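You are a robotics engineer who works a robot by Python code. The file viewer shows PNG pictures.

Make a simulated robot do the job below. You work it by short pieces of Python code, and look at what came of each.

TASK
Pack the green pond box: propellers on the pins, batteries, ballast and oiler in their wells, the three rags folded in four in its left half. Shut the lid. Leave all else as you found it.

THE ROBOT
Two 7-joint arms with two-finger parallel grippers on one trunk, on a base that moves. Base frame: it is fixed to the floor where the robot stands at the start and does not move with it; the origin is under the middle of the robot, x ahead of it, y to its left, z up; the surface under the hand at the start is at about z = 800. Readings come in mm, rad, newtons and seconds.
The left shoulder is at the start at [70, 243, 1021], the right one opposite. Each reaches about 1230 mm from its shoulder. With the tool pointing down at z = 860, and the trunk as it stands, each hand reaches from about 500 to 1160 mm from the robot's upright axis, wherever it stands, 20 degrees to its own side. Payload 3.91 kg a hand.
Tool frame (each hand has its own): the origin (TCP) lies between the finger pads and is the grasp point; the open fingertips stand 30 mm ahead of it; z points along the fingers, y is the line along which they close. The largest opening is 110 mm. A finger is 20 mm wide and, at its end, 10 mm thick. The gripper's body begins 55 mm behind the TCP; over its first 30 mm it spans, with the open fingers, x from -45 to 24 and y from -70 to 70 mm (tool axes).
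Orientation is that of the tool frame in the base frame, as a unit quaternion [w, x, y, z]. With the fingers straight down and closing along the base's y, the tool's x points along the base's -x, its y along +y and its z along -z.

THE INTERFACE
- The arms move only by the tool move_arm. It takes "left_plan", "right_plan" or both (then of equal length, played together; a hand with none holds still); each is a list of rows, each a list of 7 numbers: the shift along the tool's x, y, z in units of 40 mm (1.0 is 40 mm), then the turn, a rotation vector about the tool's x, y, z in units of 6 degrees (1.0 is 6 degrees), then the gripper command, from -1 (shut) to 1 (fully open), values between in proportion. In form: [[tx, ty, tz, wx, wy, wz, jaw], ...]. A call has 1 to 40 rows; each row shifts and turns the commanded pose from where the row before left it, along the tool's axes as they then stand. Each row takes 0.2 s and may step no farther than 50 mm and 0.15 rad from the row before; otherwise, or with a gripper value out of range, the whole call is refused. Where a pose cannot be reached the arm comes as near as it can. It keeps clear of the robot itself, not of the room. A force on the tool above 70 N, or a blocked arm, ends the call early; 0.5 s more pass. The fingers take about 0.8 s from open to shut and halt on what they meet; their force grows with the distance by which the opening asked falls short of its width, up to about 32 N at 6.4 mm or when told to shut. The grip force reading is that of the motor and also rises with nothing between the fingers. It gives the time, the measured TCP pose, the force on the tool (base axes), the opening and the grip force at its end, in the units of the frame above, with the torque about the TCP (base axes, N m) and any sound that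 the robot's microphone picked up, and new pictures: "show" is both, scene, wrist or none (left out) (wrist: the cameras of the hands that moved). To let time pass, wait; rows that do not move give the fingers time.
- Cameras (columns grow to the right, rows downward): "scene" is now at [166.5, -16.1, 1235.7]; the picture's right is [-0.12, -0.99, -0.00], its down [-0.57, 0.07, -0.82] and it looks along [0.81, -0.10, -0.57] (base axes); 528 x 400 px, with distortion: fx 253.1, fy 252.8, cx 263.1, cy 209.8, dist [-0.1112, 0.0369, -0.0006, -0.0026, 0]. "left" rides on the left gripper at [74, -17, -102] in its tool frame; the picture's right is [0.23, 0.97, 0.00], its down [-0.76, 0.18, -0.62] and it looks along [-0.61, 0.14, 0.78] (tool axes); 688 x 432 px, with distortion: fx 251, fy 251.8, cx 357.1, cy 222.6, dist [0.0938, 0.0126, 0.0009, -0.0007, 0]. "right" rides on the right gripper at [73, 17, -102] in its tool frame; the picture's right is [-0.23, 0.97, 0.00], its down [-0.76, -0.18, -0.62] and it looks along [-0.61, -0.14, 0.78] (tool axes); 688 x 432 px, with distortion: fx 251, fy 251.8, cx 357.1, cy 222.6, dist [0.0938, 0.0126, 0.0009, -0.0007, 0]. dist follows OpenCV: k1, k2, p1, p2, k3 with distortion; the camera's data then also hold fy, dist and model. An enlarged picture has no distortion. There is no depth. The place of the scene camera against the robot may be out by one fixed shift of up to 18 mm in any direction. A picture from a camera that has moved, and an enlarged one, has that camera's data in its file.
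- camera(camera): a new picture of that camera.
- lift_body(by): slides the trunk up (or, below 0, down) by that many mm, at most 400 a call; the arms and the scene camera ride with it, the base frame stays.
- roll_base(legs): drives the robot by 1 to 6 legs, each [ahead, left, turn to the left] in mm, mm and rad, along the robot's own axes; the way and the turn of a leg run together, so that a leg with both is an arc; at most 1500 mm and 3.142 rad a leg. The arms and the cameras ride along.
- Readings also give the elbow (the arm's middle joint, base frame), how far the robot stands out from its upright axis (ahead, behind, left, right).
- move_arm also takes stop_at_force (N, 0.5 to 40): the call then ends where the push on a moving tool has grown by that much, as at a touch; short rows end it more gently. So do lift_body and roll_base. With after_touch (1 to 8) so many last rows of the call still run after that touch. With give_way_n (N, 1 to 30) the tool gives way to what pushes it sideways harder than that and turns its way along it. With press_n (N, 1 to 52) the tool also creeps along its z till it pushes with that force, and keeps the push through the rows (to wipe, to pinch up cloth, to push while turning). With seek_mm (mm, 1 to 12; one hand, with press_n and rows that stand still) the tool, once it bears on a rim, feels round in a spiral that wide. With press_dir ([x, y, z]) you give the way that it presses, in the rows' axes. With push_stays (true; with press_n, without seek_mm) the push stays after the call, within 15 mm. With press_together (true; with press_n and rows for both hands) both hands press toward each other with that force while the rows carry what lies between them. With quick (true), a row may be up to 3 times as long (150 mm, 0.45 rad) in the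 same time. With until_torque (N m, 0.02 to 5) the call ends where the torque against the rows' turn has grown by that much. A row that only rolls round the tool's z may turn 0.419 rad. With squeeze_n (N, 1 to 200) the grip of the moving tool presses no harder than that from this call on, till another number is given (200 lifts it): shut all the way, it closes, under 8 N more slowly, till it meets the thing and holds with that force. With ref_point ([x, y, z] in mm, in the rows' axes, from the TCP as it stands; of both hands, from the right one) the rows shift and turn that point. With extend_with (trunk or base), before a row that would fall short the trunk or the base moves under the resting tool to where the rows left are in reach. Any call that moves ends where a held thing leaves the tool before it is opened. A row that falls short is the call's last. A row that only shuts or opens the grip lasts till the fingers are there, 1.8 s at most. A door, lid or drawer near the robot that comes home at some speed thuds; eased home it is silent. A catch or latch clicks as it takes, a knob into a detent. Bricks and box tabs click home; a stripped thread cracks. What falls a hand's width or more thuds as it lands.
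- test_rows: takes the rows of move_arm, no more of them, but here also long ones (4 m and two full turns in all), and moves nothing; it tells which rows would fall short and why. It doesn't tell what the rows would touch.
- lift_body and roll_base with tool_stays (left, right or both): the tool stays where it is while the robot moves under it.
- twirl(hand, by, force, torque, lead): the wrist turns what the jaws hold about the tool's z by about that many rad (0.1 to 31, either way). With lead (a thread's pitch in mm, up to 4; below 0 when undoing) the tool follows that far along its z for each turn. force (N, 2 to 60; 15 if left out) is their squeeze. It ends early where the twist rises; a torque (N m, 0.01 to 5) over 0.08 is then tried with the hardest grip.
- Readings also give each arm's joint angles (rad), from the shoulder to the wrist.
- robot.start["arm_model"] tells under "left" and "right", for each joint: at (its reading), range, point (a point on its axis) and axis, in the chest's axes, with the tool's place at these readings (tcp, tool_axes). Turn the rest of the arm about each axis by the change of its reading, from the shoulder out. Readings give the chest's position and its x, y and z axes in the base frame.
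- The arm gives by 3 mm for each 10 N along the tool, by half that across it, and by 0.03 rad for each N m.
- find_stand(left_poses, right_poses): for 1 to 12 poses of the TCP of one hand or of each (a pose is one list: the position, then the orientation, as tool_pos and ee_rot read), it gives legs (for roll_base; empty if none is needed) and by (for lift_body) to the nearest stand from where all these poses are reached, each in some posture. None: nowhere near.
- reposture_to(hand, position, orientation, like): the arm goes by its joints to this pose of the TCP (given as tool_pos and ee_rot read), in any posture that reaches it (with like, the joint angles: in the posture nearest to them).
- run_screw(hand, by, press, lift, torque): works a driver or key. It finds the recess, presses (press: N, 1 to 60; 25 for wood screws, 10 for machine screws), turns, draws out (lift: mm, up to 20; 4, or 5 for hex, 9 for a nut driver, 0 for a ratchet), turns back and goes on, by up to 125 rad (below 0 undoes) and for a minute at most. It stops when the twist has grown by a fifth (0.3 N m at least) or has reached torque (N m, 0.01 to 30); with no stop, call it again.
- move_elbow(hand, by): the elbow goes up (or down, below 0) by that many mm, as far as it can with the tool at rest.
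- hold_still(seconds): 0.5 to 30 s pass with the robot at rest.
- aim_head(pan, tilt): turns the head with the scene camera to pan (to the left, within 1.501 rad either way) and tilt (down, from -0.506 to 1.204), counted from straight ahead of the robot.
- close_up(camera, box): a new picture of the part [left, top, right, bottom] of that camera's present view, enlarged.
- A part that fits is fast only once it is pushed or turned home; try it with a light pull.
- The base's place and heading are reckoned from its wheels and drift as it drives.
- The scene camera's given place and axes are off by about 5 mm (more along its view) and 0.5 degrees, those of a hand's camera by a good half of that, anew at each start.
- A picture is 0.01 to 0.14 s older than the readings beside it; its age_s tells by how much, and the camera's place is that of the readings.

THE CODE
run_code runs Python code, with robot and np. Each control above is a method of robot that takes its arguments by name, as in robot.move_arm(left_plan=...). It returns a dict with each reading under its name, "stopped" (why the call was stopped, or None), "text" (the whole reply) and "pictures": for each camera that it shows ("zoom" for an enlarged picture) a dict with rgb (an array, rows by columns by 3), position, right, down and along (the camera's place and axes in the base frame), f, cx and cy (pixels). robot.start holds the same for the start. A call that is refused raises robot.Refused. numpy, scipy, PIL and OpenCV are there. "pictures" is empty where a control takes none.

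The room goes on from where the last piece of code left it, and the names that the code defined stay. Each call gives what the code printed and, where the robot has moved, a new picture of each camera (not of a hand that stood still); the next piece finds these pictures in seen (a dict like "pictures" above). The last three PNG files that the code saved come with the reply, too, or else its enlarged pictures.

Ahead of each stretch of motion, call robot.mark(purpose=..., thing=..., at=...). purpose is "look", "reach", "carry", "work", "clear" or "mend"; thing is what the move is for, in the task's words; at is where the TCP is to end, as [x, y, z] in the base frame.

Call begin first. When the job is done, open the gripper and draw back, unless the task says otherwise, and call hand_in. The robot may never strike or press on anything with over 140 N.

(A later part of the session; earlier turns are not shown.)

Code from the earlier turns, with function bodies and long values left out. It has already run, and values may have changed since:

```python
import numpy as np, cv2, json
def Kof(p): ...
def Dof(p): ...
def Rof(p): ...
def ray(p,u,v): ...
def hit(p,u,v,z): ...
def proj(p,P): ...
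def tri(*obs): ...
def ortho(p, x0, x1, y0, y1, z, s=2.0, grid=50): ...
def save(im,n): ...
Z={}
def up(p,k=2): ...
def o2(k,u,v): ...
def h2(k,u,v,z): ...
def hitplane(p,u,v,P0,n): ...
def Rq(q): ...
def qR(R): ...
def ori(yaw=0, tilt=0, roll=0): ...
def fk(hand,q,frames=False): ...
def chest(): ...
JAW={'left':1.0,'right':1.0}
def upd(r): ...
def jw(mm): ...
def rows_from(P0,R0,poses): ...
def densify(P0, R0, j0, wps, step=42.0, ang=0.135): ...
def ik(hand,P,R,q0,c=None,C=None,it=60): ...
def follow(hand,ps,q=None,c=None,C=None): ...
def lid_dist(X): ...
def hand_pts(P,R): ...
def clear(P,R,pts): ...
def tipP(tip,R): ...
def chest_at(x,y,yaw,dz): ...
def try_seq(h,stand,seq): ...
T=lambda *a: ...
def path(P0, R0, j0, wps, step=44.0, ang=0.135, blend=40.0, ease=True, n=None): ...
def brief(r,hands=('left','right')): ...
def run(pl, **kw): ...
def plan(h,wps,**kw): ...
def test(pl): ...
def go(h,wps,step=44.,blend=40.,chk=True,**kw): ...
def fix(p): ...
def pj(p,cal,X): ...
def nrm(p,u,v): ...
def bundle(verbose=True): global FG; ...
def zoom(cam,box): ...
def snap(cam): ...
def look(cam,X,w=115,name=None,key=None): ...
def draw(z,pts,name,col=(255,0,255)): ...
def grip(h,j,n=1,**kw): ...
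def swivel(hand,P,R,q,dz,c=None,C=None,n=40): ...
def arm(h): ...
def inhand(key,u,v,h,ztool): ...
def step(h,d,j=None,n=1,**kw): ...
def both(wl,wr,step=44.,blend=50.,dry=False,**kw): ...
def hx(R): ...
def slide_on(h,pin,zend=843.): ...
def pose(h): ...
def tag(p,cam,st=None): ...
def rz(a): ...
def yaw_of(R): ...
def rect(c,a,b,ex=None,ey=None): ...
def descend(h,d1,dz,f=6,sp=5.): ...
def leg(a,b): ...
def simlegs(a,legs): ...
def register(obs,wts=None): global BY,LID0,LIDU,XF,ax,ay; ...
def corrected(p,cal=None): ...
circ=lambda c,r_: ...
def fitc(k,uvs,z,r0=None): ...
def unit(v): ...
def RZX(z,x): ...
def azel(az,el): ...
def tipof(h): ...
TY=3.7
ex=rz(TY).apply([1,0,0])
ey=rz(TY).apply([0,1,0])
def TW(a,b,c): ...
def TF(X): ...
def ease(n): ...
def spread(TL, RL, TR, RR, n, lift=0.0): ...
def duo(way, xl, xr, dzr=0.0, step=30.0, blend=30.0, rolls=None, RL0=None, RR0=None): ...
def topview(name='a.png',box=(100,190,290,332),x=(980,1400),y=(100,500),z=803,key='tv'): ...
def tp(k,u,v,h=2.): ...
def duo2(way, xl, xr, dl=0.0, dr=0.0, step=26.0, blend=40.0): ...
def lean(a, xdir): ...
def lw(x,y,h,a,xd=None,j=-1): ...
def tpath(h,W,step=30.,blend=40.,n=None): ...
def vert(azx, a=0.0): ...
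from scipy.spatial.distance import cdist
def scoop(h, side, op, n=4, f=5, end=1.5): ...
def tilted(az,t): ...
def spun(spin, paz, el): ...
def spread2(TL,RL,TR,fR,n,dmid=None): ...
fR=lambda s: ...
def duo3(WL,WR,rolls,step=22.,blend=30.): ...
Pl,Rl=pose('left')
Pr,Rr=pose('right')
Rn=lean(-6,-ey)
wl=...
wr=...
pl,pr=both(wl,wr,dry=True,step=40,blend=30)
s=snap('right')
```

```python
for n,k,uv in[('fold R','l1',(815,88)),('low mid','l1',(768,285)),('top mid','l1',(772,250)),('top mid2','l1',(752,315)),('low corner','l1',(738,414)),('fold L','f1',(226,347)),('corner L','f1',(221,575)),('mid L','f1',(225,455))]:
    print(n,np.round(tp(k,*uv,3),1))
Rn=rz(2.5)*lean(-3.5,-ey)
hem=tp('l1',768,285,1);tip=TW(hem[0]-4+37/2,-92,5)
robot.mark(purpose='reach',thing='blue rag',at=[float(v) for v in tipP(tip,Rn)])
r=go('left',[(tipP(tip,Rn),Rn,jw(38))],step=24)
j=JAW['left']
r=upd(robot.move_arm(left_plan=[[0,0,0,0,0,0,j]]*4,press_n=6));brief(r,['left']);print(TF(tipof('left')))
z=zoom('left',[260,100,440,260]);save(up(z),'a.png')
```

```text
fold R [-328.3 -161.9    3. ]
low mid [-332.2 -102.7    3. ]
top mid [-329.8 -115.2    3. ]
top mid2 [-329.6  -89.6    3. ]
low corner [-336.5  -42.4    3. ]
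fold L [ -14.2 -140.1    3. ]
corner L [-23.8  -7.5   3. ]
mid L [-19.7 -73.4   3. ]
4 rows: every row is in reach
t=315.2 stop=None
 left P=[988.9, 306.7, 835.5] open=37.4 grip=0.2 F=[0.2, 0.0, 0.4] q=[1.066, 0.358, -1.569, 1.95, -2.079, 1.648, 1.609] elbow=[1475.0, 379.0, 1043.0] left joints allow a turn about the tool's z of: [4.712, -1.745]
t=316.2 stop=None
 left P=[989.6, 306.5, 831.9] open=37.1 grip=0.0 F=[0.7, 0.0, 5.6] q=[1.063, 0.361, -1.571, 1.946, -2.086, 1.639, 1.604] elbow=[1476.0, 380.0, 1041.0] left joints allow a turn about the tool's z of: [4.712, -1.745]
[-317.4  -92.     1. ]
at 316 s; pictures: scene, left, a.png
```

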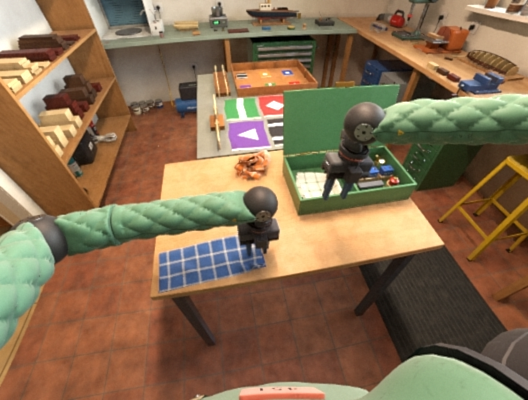

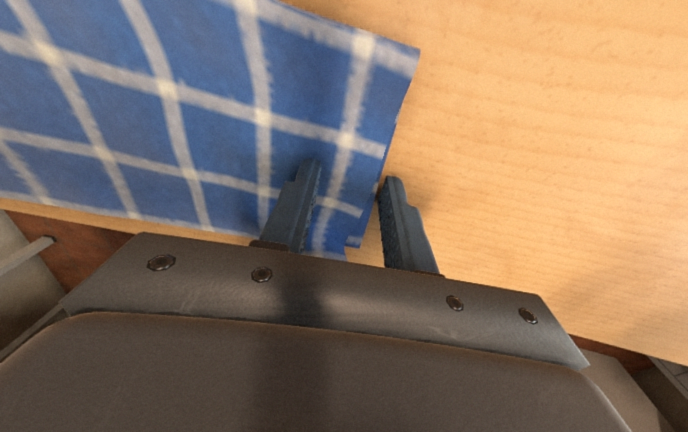

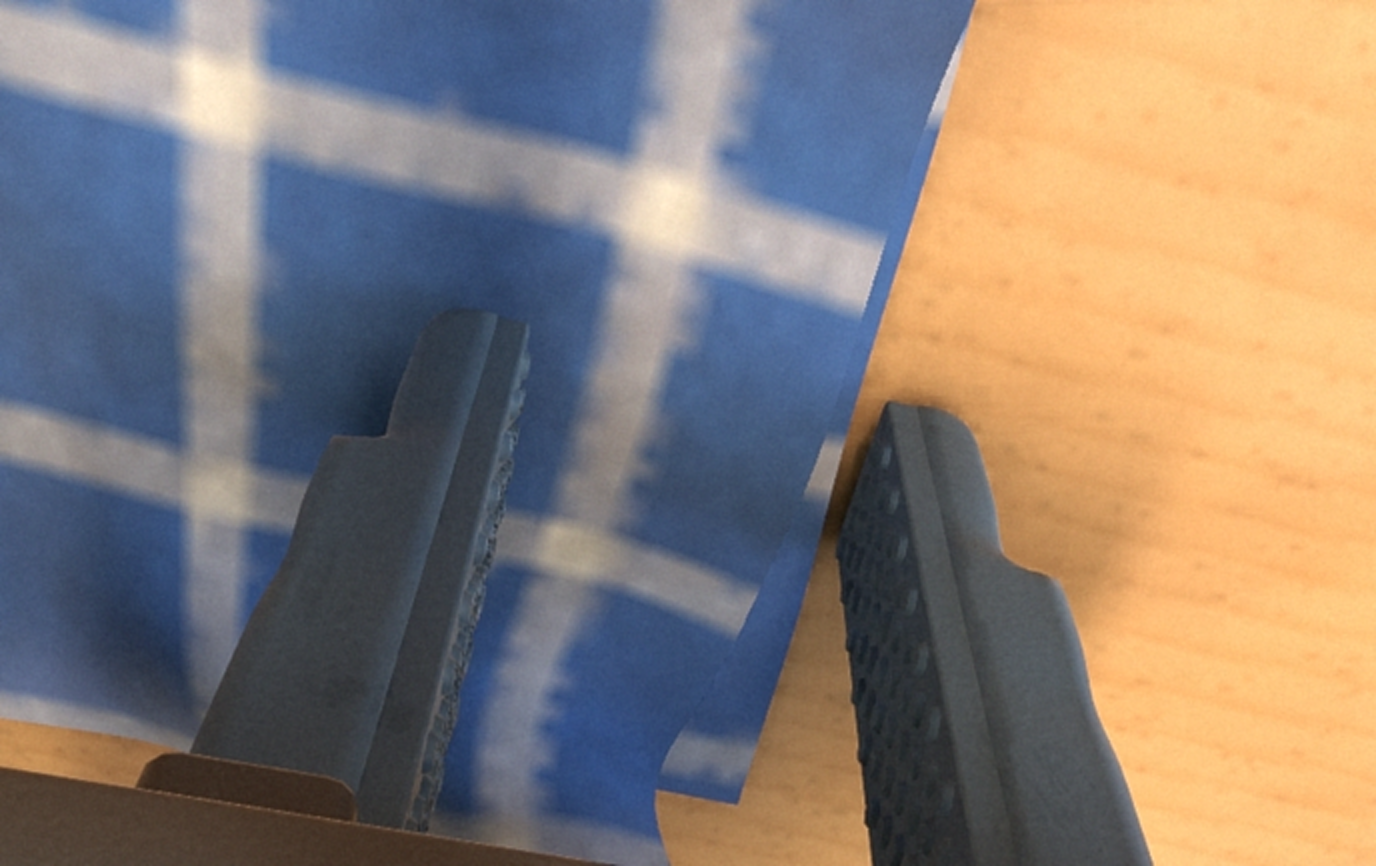

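```python
robot.mark(purpose='work',thing='blue rag',at=[float(v) for v in pose('left')[0]+ex*15])
r=scoop('left',-1,37,n=5,f=6,end=6)
z=zoom('left',[260,100,440,260]);save(up(z),'a.png')
z=look('scene',tipof('left'),w=80,name='b.png',key='f1')
print(TF(tipof('left')))
```

```text
t=317.8 stop=None
 left P=[1004.9, 308.1, 831.9] open=5.5 grip=28.9 F=[-1.0, -0.6, 4.1] q=[1.059, 0.391, -1.569, 1.967, -2.086, 1.634, 1.602] elbow=[1491.0, 386.0, 1043.0] left joints allow a turn about the tool's z of: [4.712, -1.745]
[-302.1  -91.4    1. ]
at 318 s; pictures: scene, left, a.png, b.png
```

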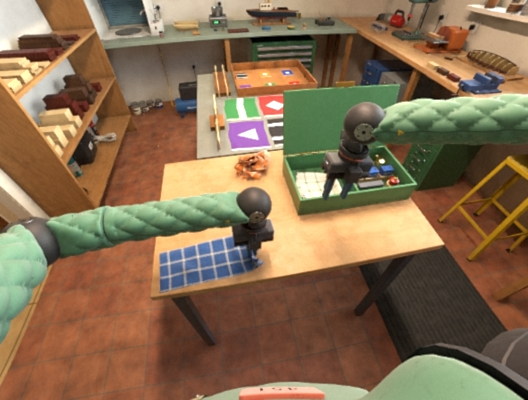

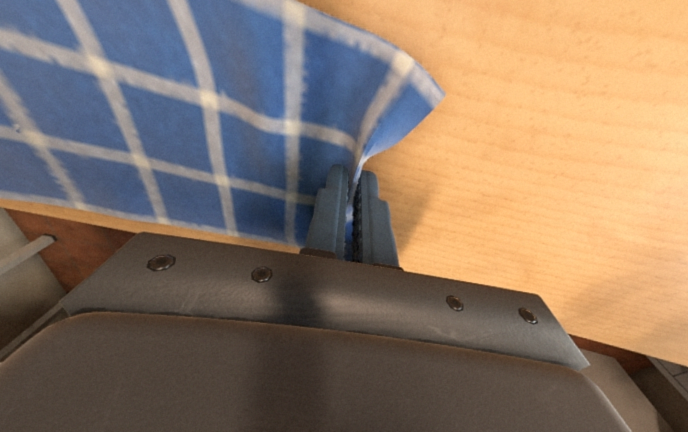

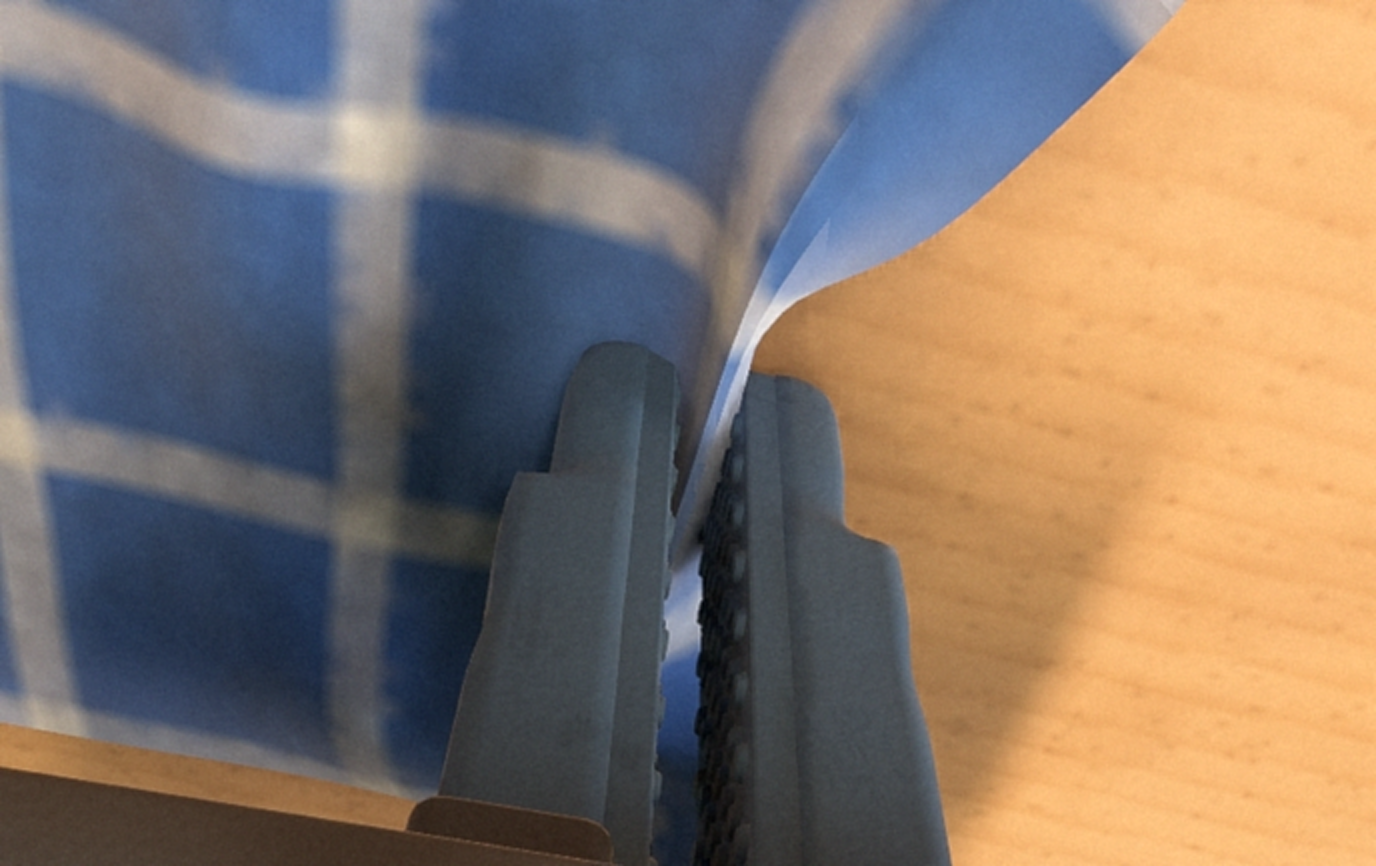

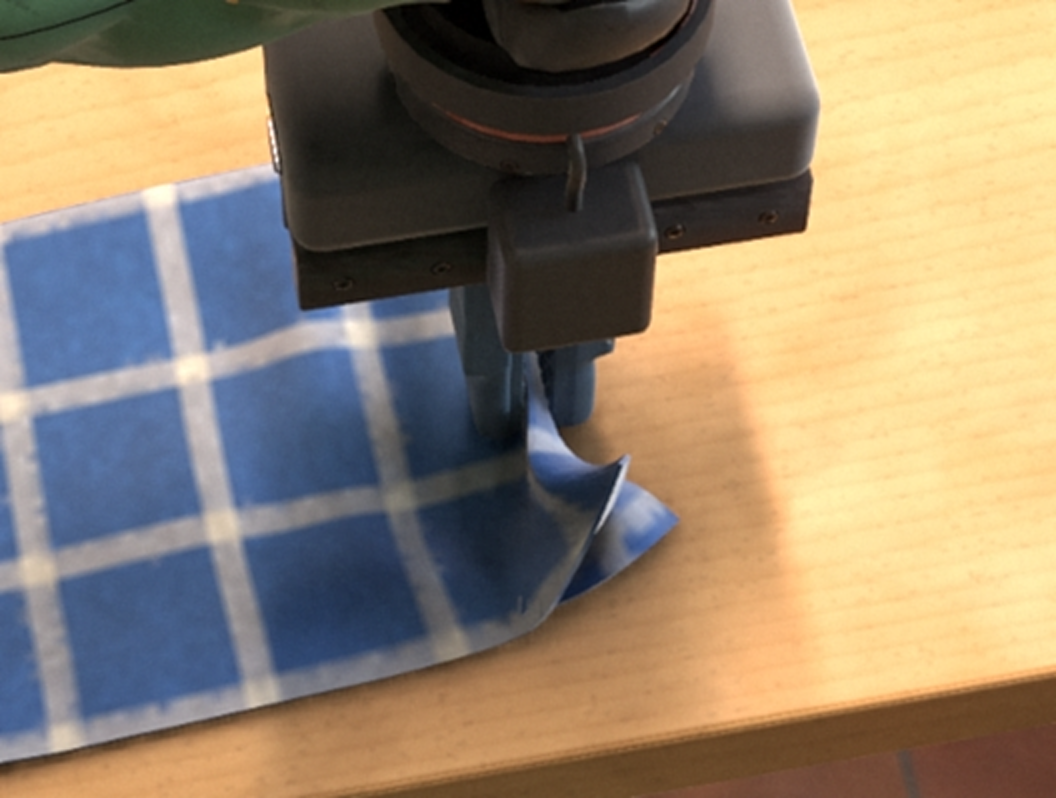

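```python
def lw2(x,y,h,a,yaw=3.): return (TW(x,y,h),rz(yaw)*lean(a,-ey),-1)
W=[lw2(-297,-91,35,-2),lw2(-255,-88,88,8),lw2(-175,-83,104,24),lw2(-105,-78,66,42),lw2(-66,-75,30,54)]
ps=tpath('left',W,step=26,blend=35)
robot.mark(purpose='work',thing='blue rag',at=[float(v) for v in ps[-1][0]])
if test({'left':ps}): r=run({'left':ps})
z=look('scene',TW(-100,-80,10),w=110,name='a.png',key='f1')
s=snap('left');save(up(s),'b.png');Z['l1']=s
```

```text
13 rows: every row is in reach
t=321.1 stop=None
 left P=[1266.7, 341.5, 847.5] open=5.1 grip=26.7 F=[0.3, -0.2, 0.1] q=[0.646, 1.14, -1.208, 2.112, -1.333, 0.648, 0.517] elbow=[1772.0, 694.0, 1097.0] left joints allow a turn about the tool's z of: [3.491, -3.665]
at 321 s; pictures: scene, left, a.png, b.png
```

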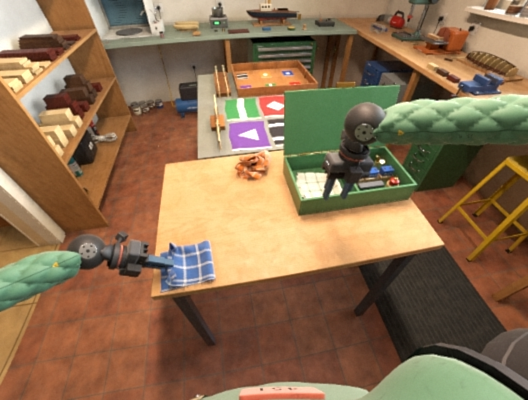

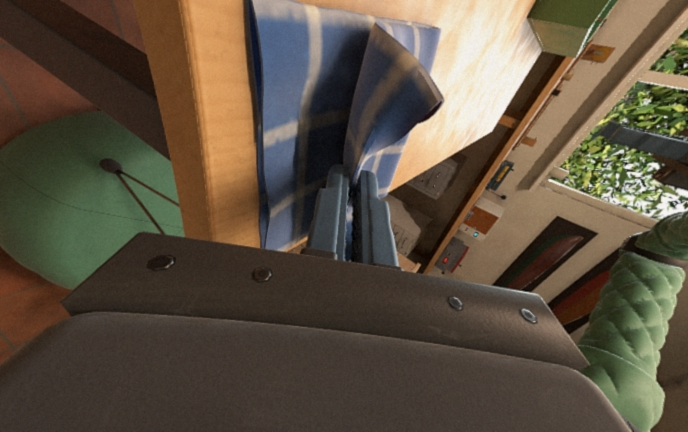

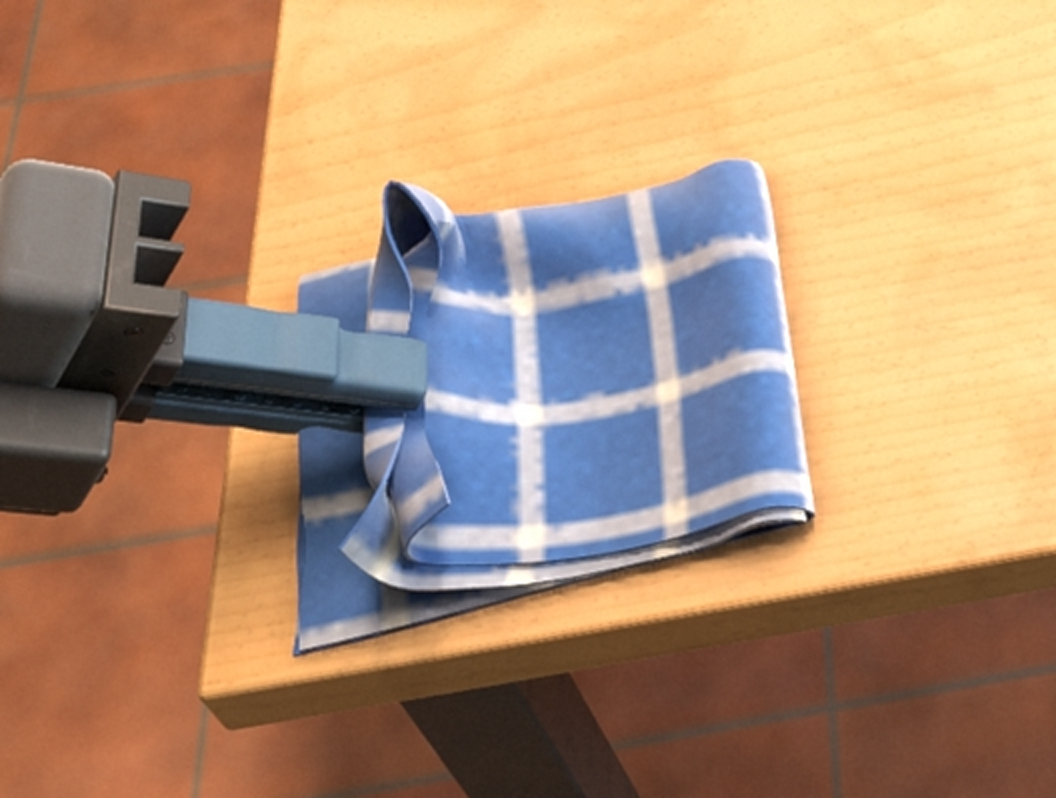

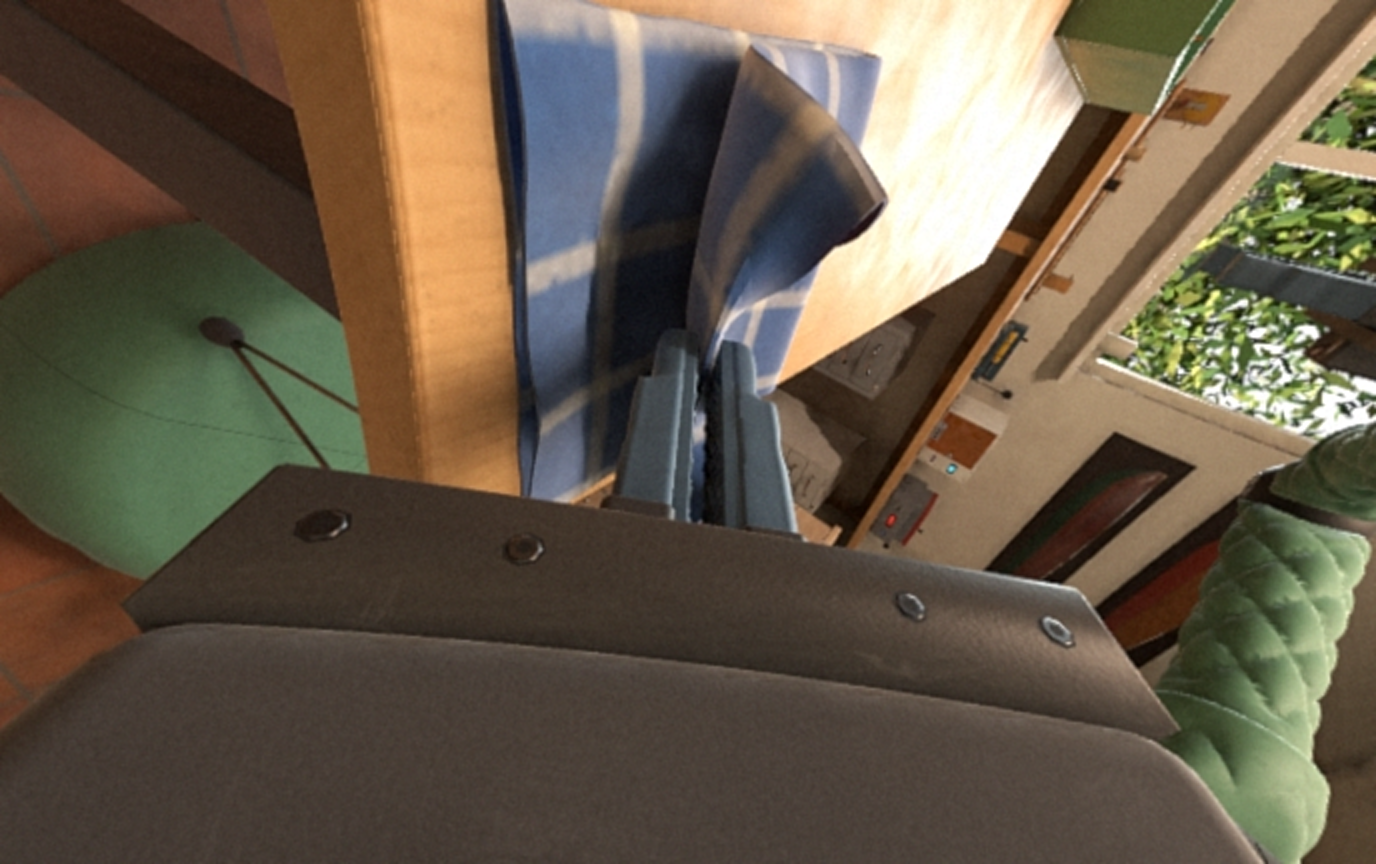

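```python
for n,uv,h in[('s2',(524,303),9),('s2',(530,415),9),('s2',(531,540),7),('s3',(654,277),7),('s3',(667,392),7),('s3',(675,518),7),('near2',(520,583),4),('farL',(300,280),6),('cornerL',(294,654),1),('foldN',(815,515),6),('foldF',(760,162),10),('far',(508,210),10)]:
    print(n,np.round(tp('f1',*uv,h),1))
print(TF(tipof('left')))
```

```text
s2 [ -92.7 -113.7    9. ]
s2 [-95.7 -71.5   9. ]
s2 [-96.6 -29.1   7. ]
s3 [-134.9 -117.3    7. ]
s3 [-138.6  -73.     7. ]
s3 [-140.5  -28.5    7. ]
near2 [-92.9 -17.    4. ]
farL [ -17.6 -138.4    6. ]
cornerL [-25.7  -7.9   1. ]
foldN [-183.3  -22.1    6. ]
foldF [-172.1 -155.4   10. ]
far [ -86.6 -151.2   10. ]
[-64.8 -76.1  28.9]
at 321 s; pictures: none, as the robot has not moved
```

```python
ps=tpath('left',[lw2(-54,-74,14,58)],step=10)
robot.mark(purpose='work',thing='blue rag',at=[float(v) for v in ps[-1][0]])
print(np.round(TF(hand_pts(*ps[-1][:2])[np.argmin(hand_pts(*ps[-1][:2])[:,2])])))
if test({'left':ps}): r=run({'left':ps})
P,R=pose('left')
robot.mark(purpose='clear',thing='blue rag',at=[float(v) for v in P+R.apply([0,0,-55])+[0,0,10]])
ps=[(P+[0,0,5],R,jw(16)),(P+R.apply([0,0,-8])+[0,0,9],R,jw(24)),(P+R.apply([0,0,-28])+[0,0,10],R,jw(26)),(P+R.apply([0,0,-55])+[0,0,10],R,jw(26))]
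r=run({'left':ps})
z=look('scene',TW(-100,-80,10),w=110,name='a.png',key='f1')
s=snap('left');save(up(s),'b.png');Z['l1']=s
```

```text
[ 53. -23.  -0.]
3 rows: every row is in reach
t=322.2 stop=None
 left P=[1278.0, 345.0, 830.7] open=5.1 grip=26.9 F=[0.4, 0.1, -0.3] q=[0.571, 1.145, -1.168, 2.072, -1.192, 0.621, 0.33] elbow=[1773.0, 709.0, 1088.0] left joints allow a turn about the tool's z of: [3.316, -3.84]
t=323.5 stop=None
 left P=[1324.5, 350.4, 870.1] open=25.7 grip=0.1 F=[0.5, -0.1, -0.2] q=[0.56, 1.244, -1.105, 2.101, -1.073, 0.672, 0.255] elbow=[1793.0, 737.0, 1130.0] left joints allow a turn about the tool's z of: [3.316, -3.491]
at 324 s; pictures: scene, left, a.png, b.png
```

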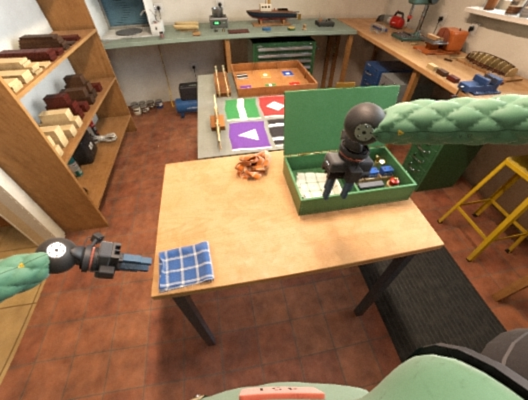

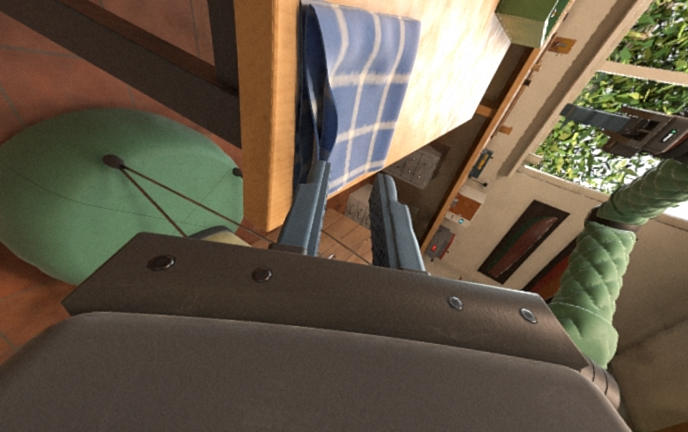

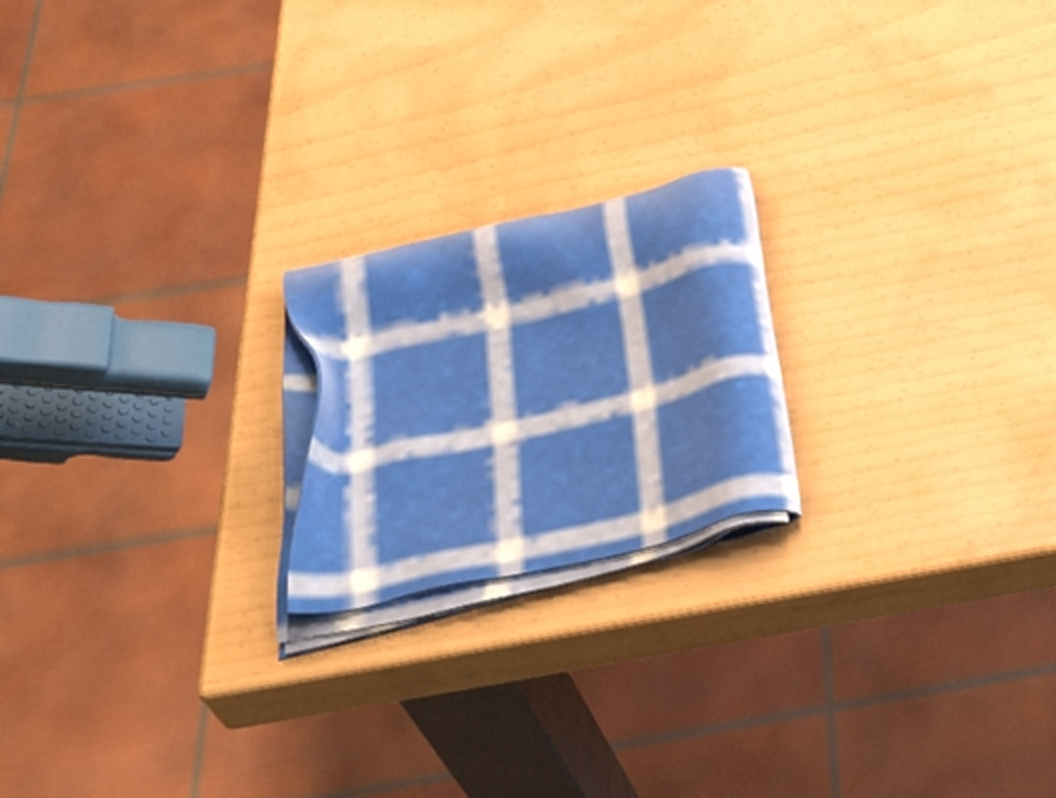

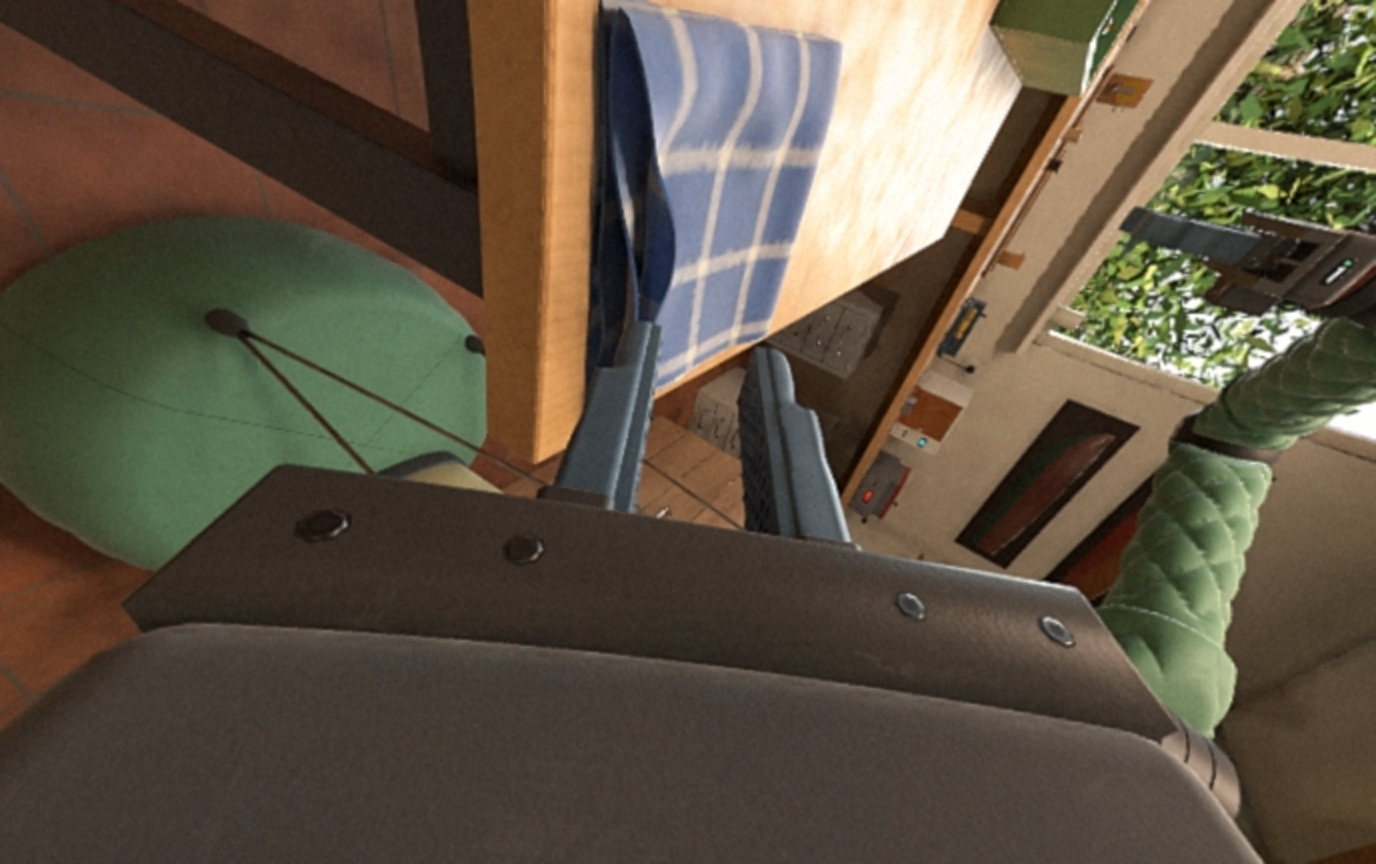

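```python
Z['fb']=Z['f1']
z=look('scene',np.array([972,-105,820.]),w=48,name='a.png',key='co3')
save(up(Z['or1']),'b.png');save(up(Z['co2']),'c.png')
print(Z['or1']['position'],Z['co2']['position'])
for n,uv,h in[('foldN',(800,516),5),('foldM',(775,360),8),('foldF',(746,170),10)]: print(n,np.round(tp('fb',*uv,h),1))
```

```text
[1118.7  -10.   959.5] [1292.8  364.7 1204.3]
foldN [-178.8  -23.     5. ]
foldM [-173.9  -77.8    8. ]
foldF [-167.6 -153.1   10. ]
at 324 s; pictures: a.png, b.png, c.png
```

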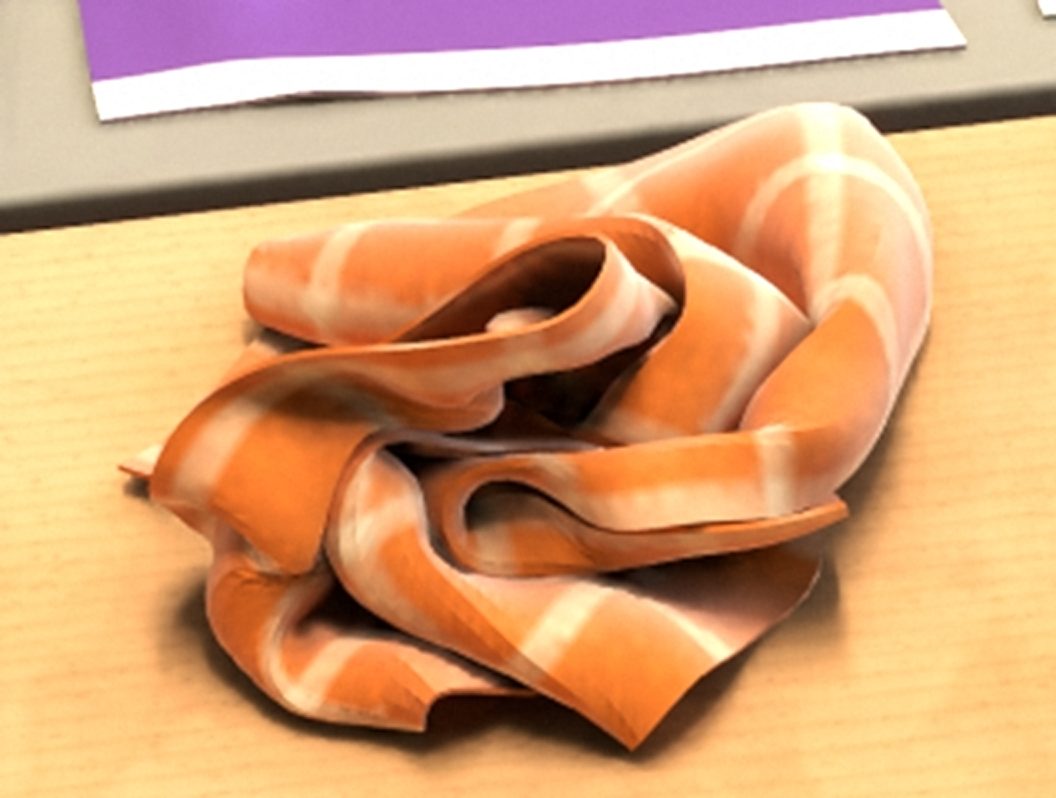

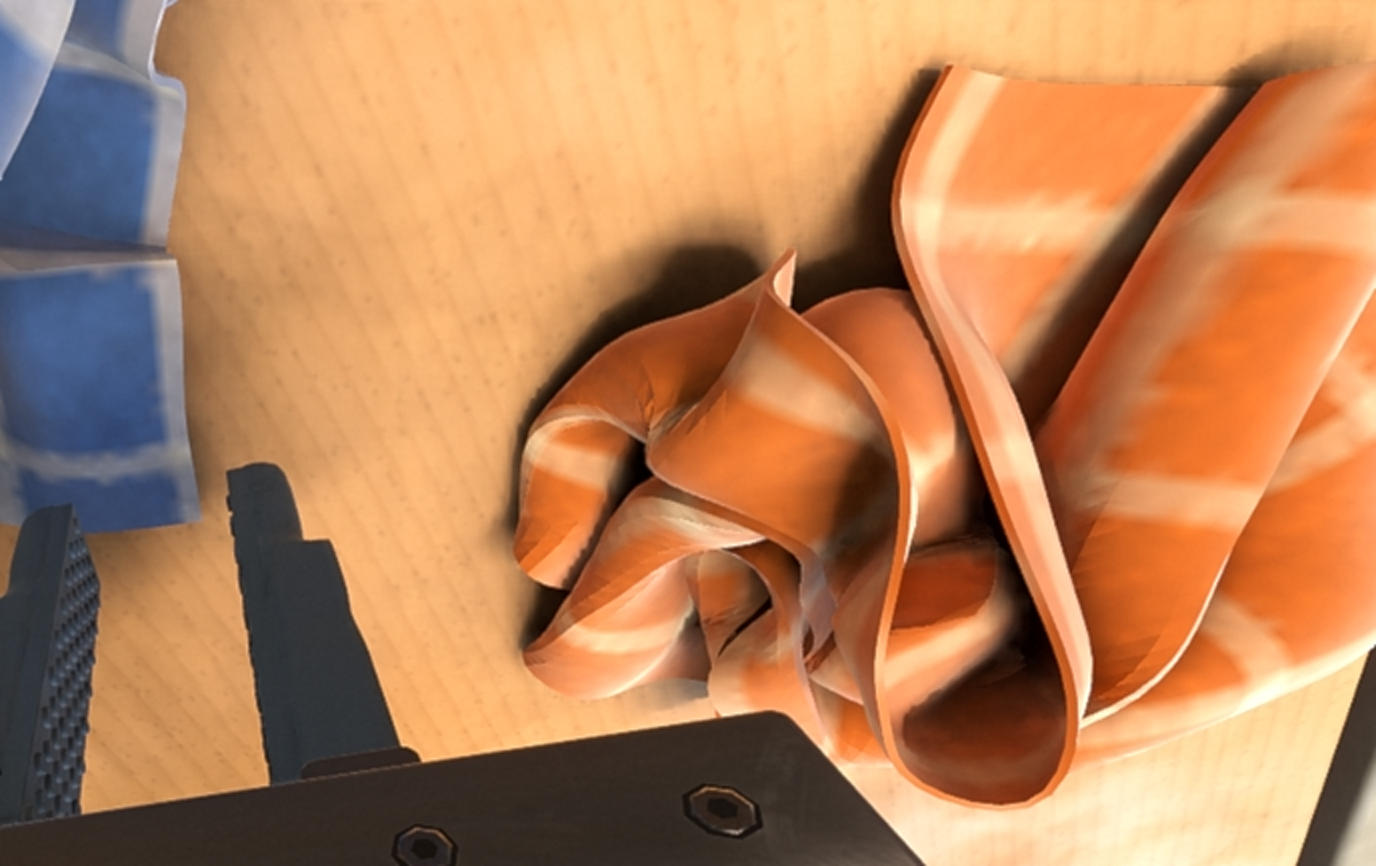

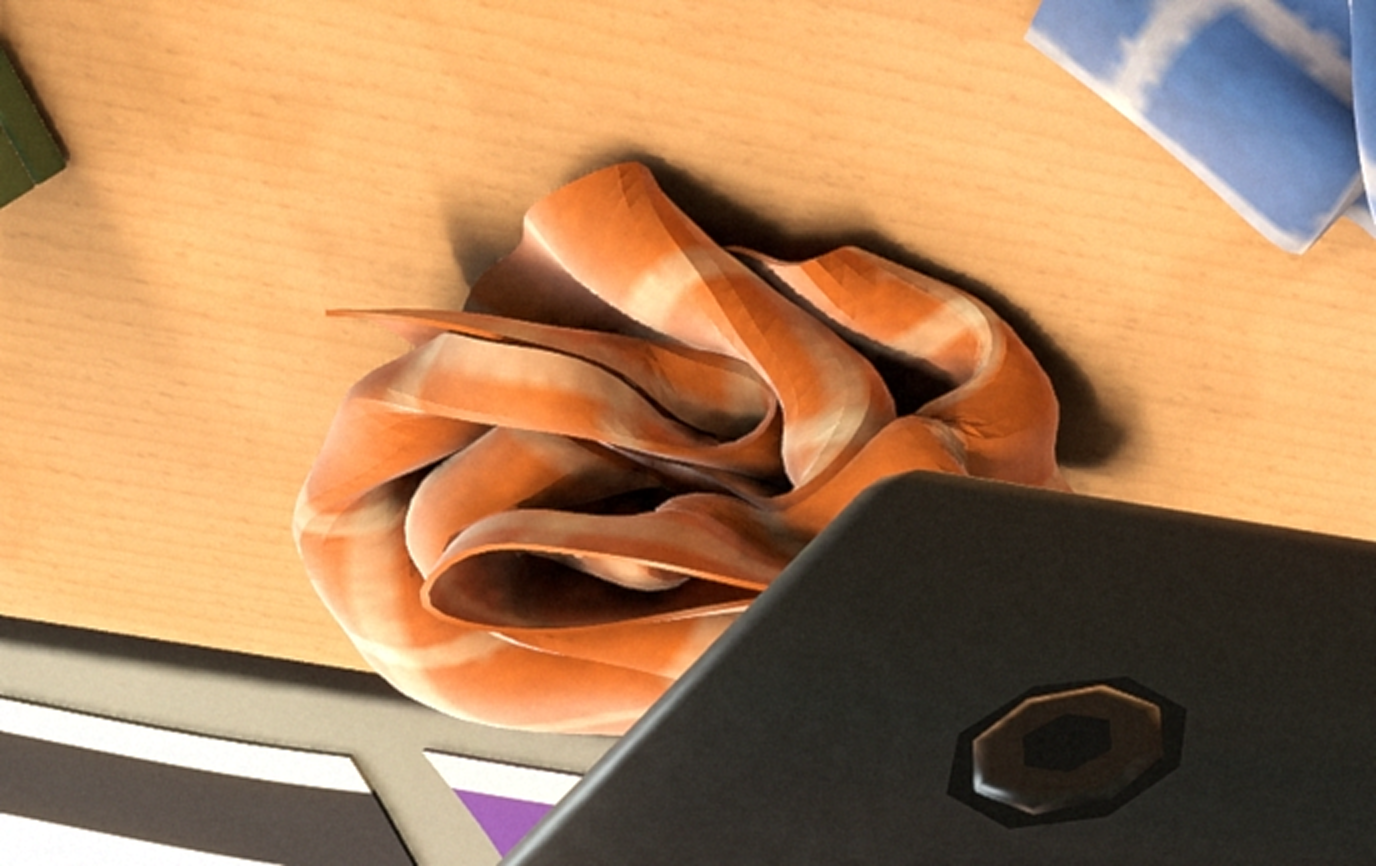

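```python
P,R=pose('left')
Ro=vert(-100)
wl=[(np.array([1320,290,950.]),lean(40,-ey),jw(28)),(np.array([1230,80,1000.]),lean(12,-ey),jw(30)),(tipP(np.array([1095,-100,925.]),Ro),Ro,jw(30))]
Rw=rz(4.5)*lean(-5,-ey)
wr=[(TW(-450,-105,215),lean(-7,-ey),jw(44)),(TW(-230,-92,150),Rw,jw(44)),(tipP(TW(-157,-85,45),Rw),Rw,jw(44))]
pl,pr=both(wl,wr,dry=True,step=42,blend=60)
print([round(cdist(hand_pts(*a[:2]),hand_pts(*b[:2])).min()) for a,b in zip(pl,pr)])
robot.mark(purpose='reach',thing='blue rag (right hand); orange rag (left hand)',at=[float(v) for v in pr[-1][0]])
if test({'left':pl,'right':pr}): r=run({'left':pl,'right':pr})
s=snap('right');save(up(s),'a.png');Z['r1']=s
s=snap('left');save(up(s),'b.png');Z['l1']=s
z=look('left',np.array([990,-110,820.]),w=270,name='c.png',key='ol2')
```

```text
15 rows: every row is in reach
[491, 442, 392, 337, 284, 238, 204, 165, 138, 137, 160, 183, 213, 250, 271]
15 rows: every row is in reach
t=327.0 stop=None
 left P=[1096.2, -99.3, 954.5] open=28.5 grip=0.0 F=[0.1, 0.0, 0.0] q=[1.342, 0.218, -1.422, 1.059, -1.819, 1.539, 0.574] elbow=[1408.0, 305.0, 1178.0]
 right P=[1148.3, 321.3, 876.9] open=43.3 grip=0.0 F=[0.0, 0.0, 0.7] q=[1.527, 0.382, -1.988, 2.063, -1.847, 1.129, 1.689] elbow=[673.0, 254.0, 1257.0] left joints allow a turn about the tool's z of: [3.491, -2.443] right joints allow a turn about the tool's z of: [1.396, -4.712]
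at 327 s; pictures: scene, right, left, a.png, b.png, c.png
```

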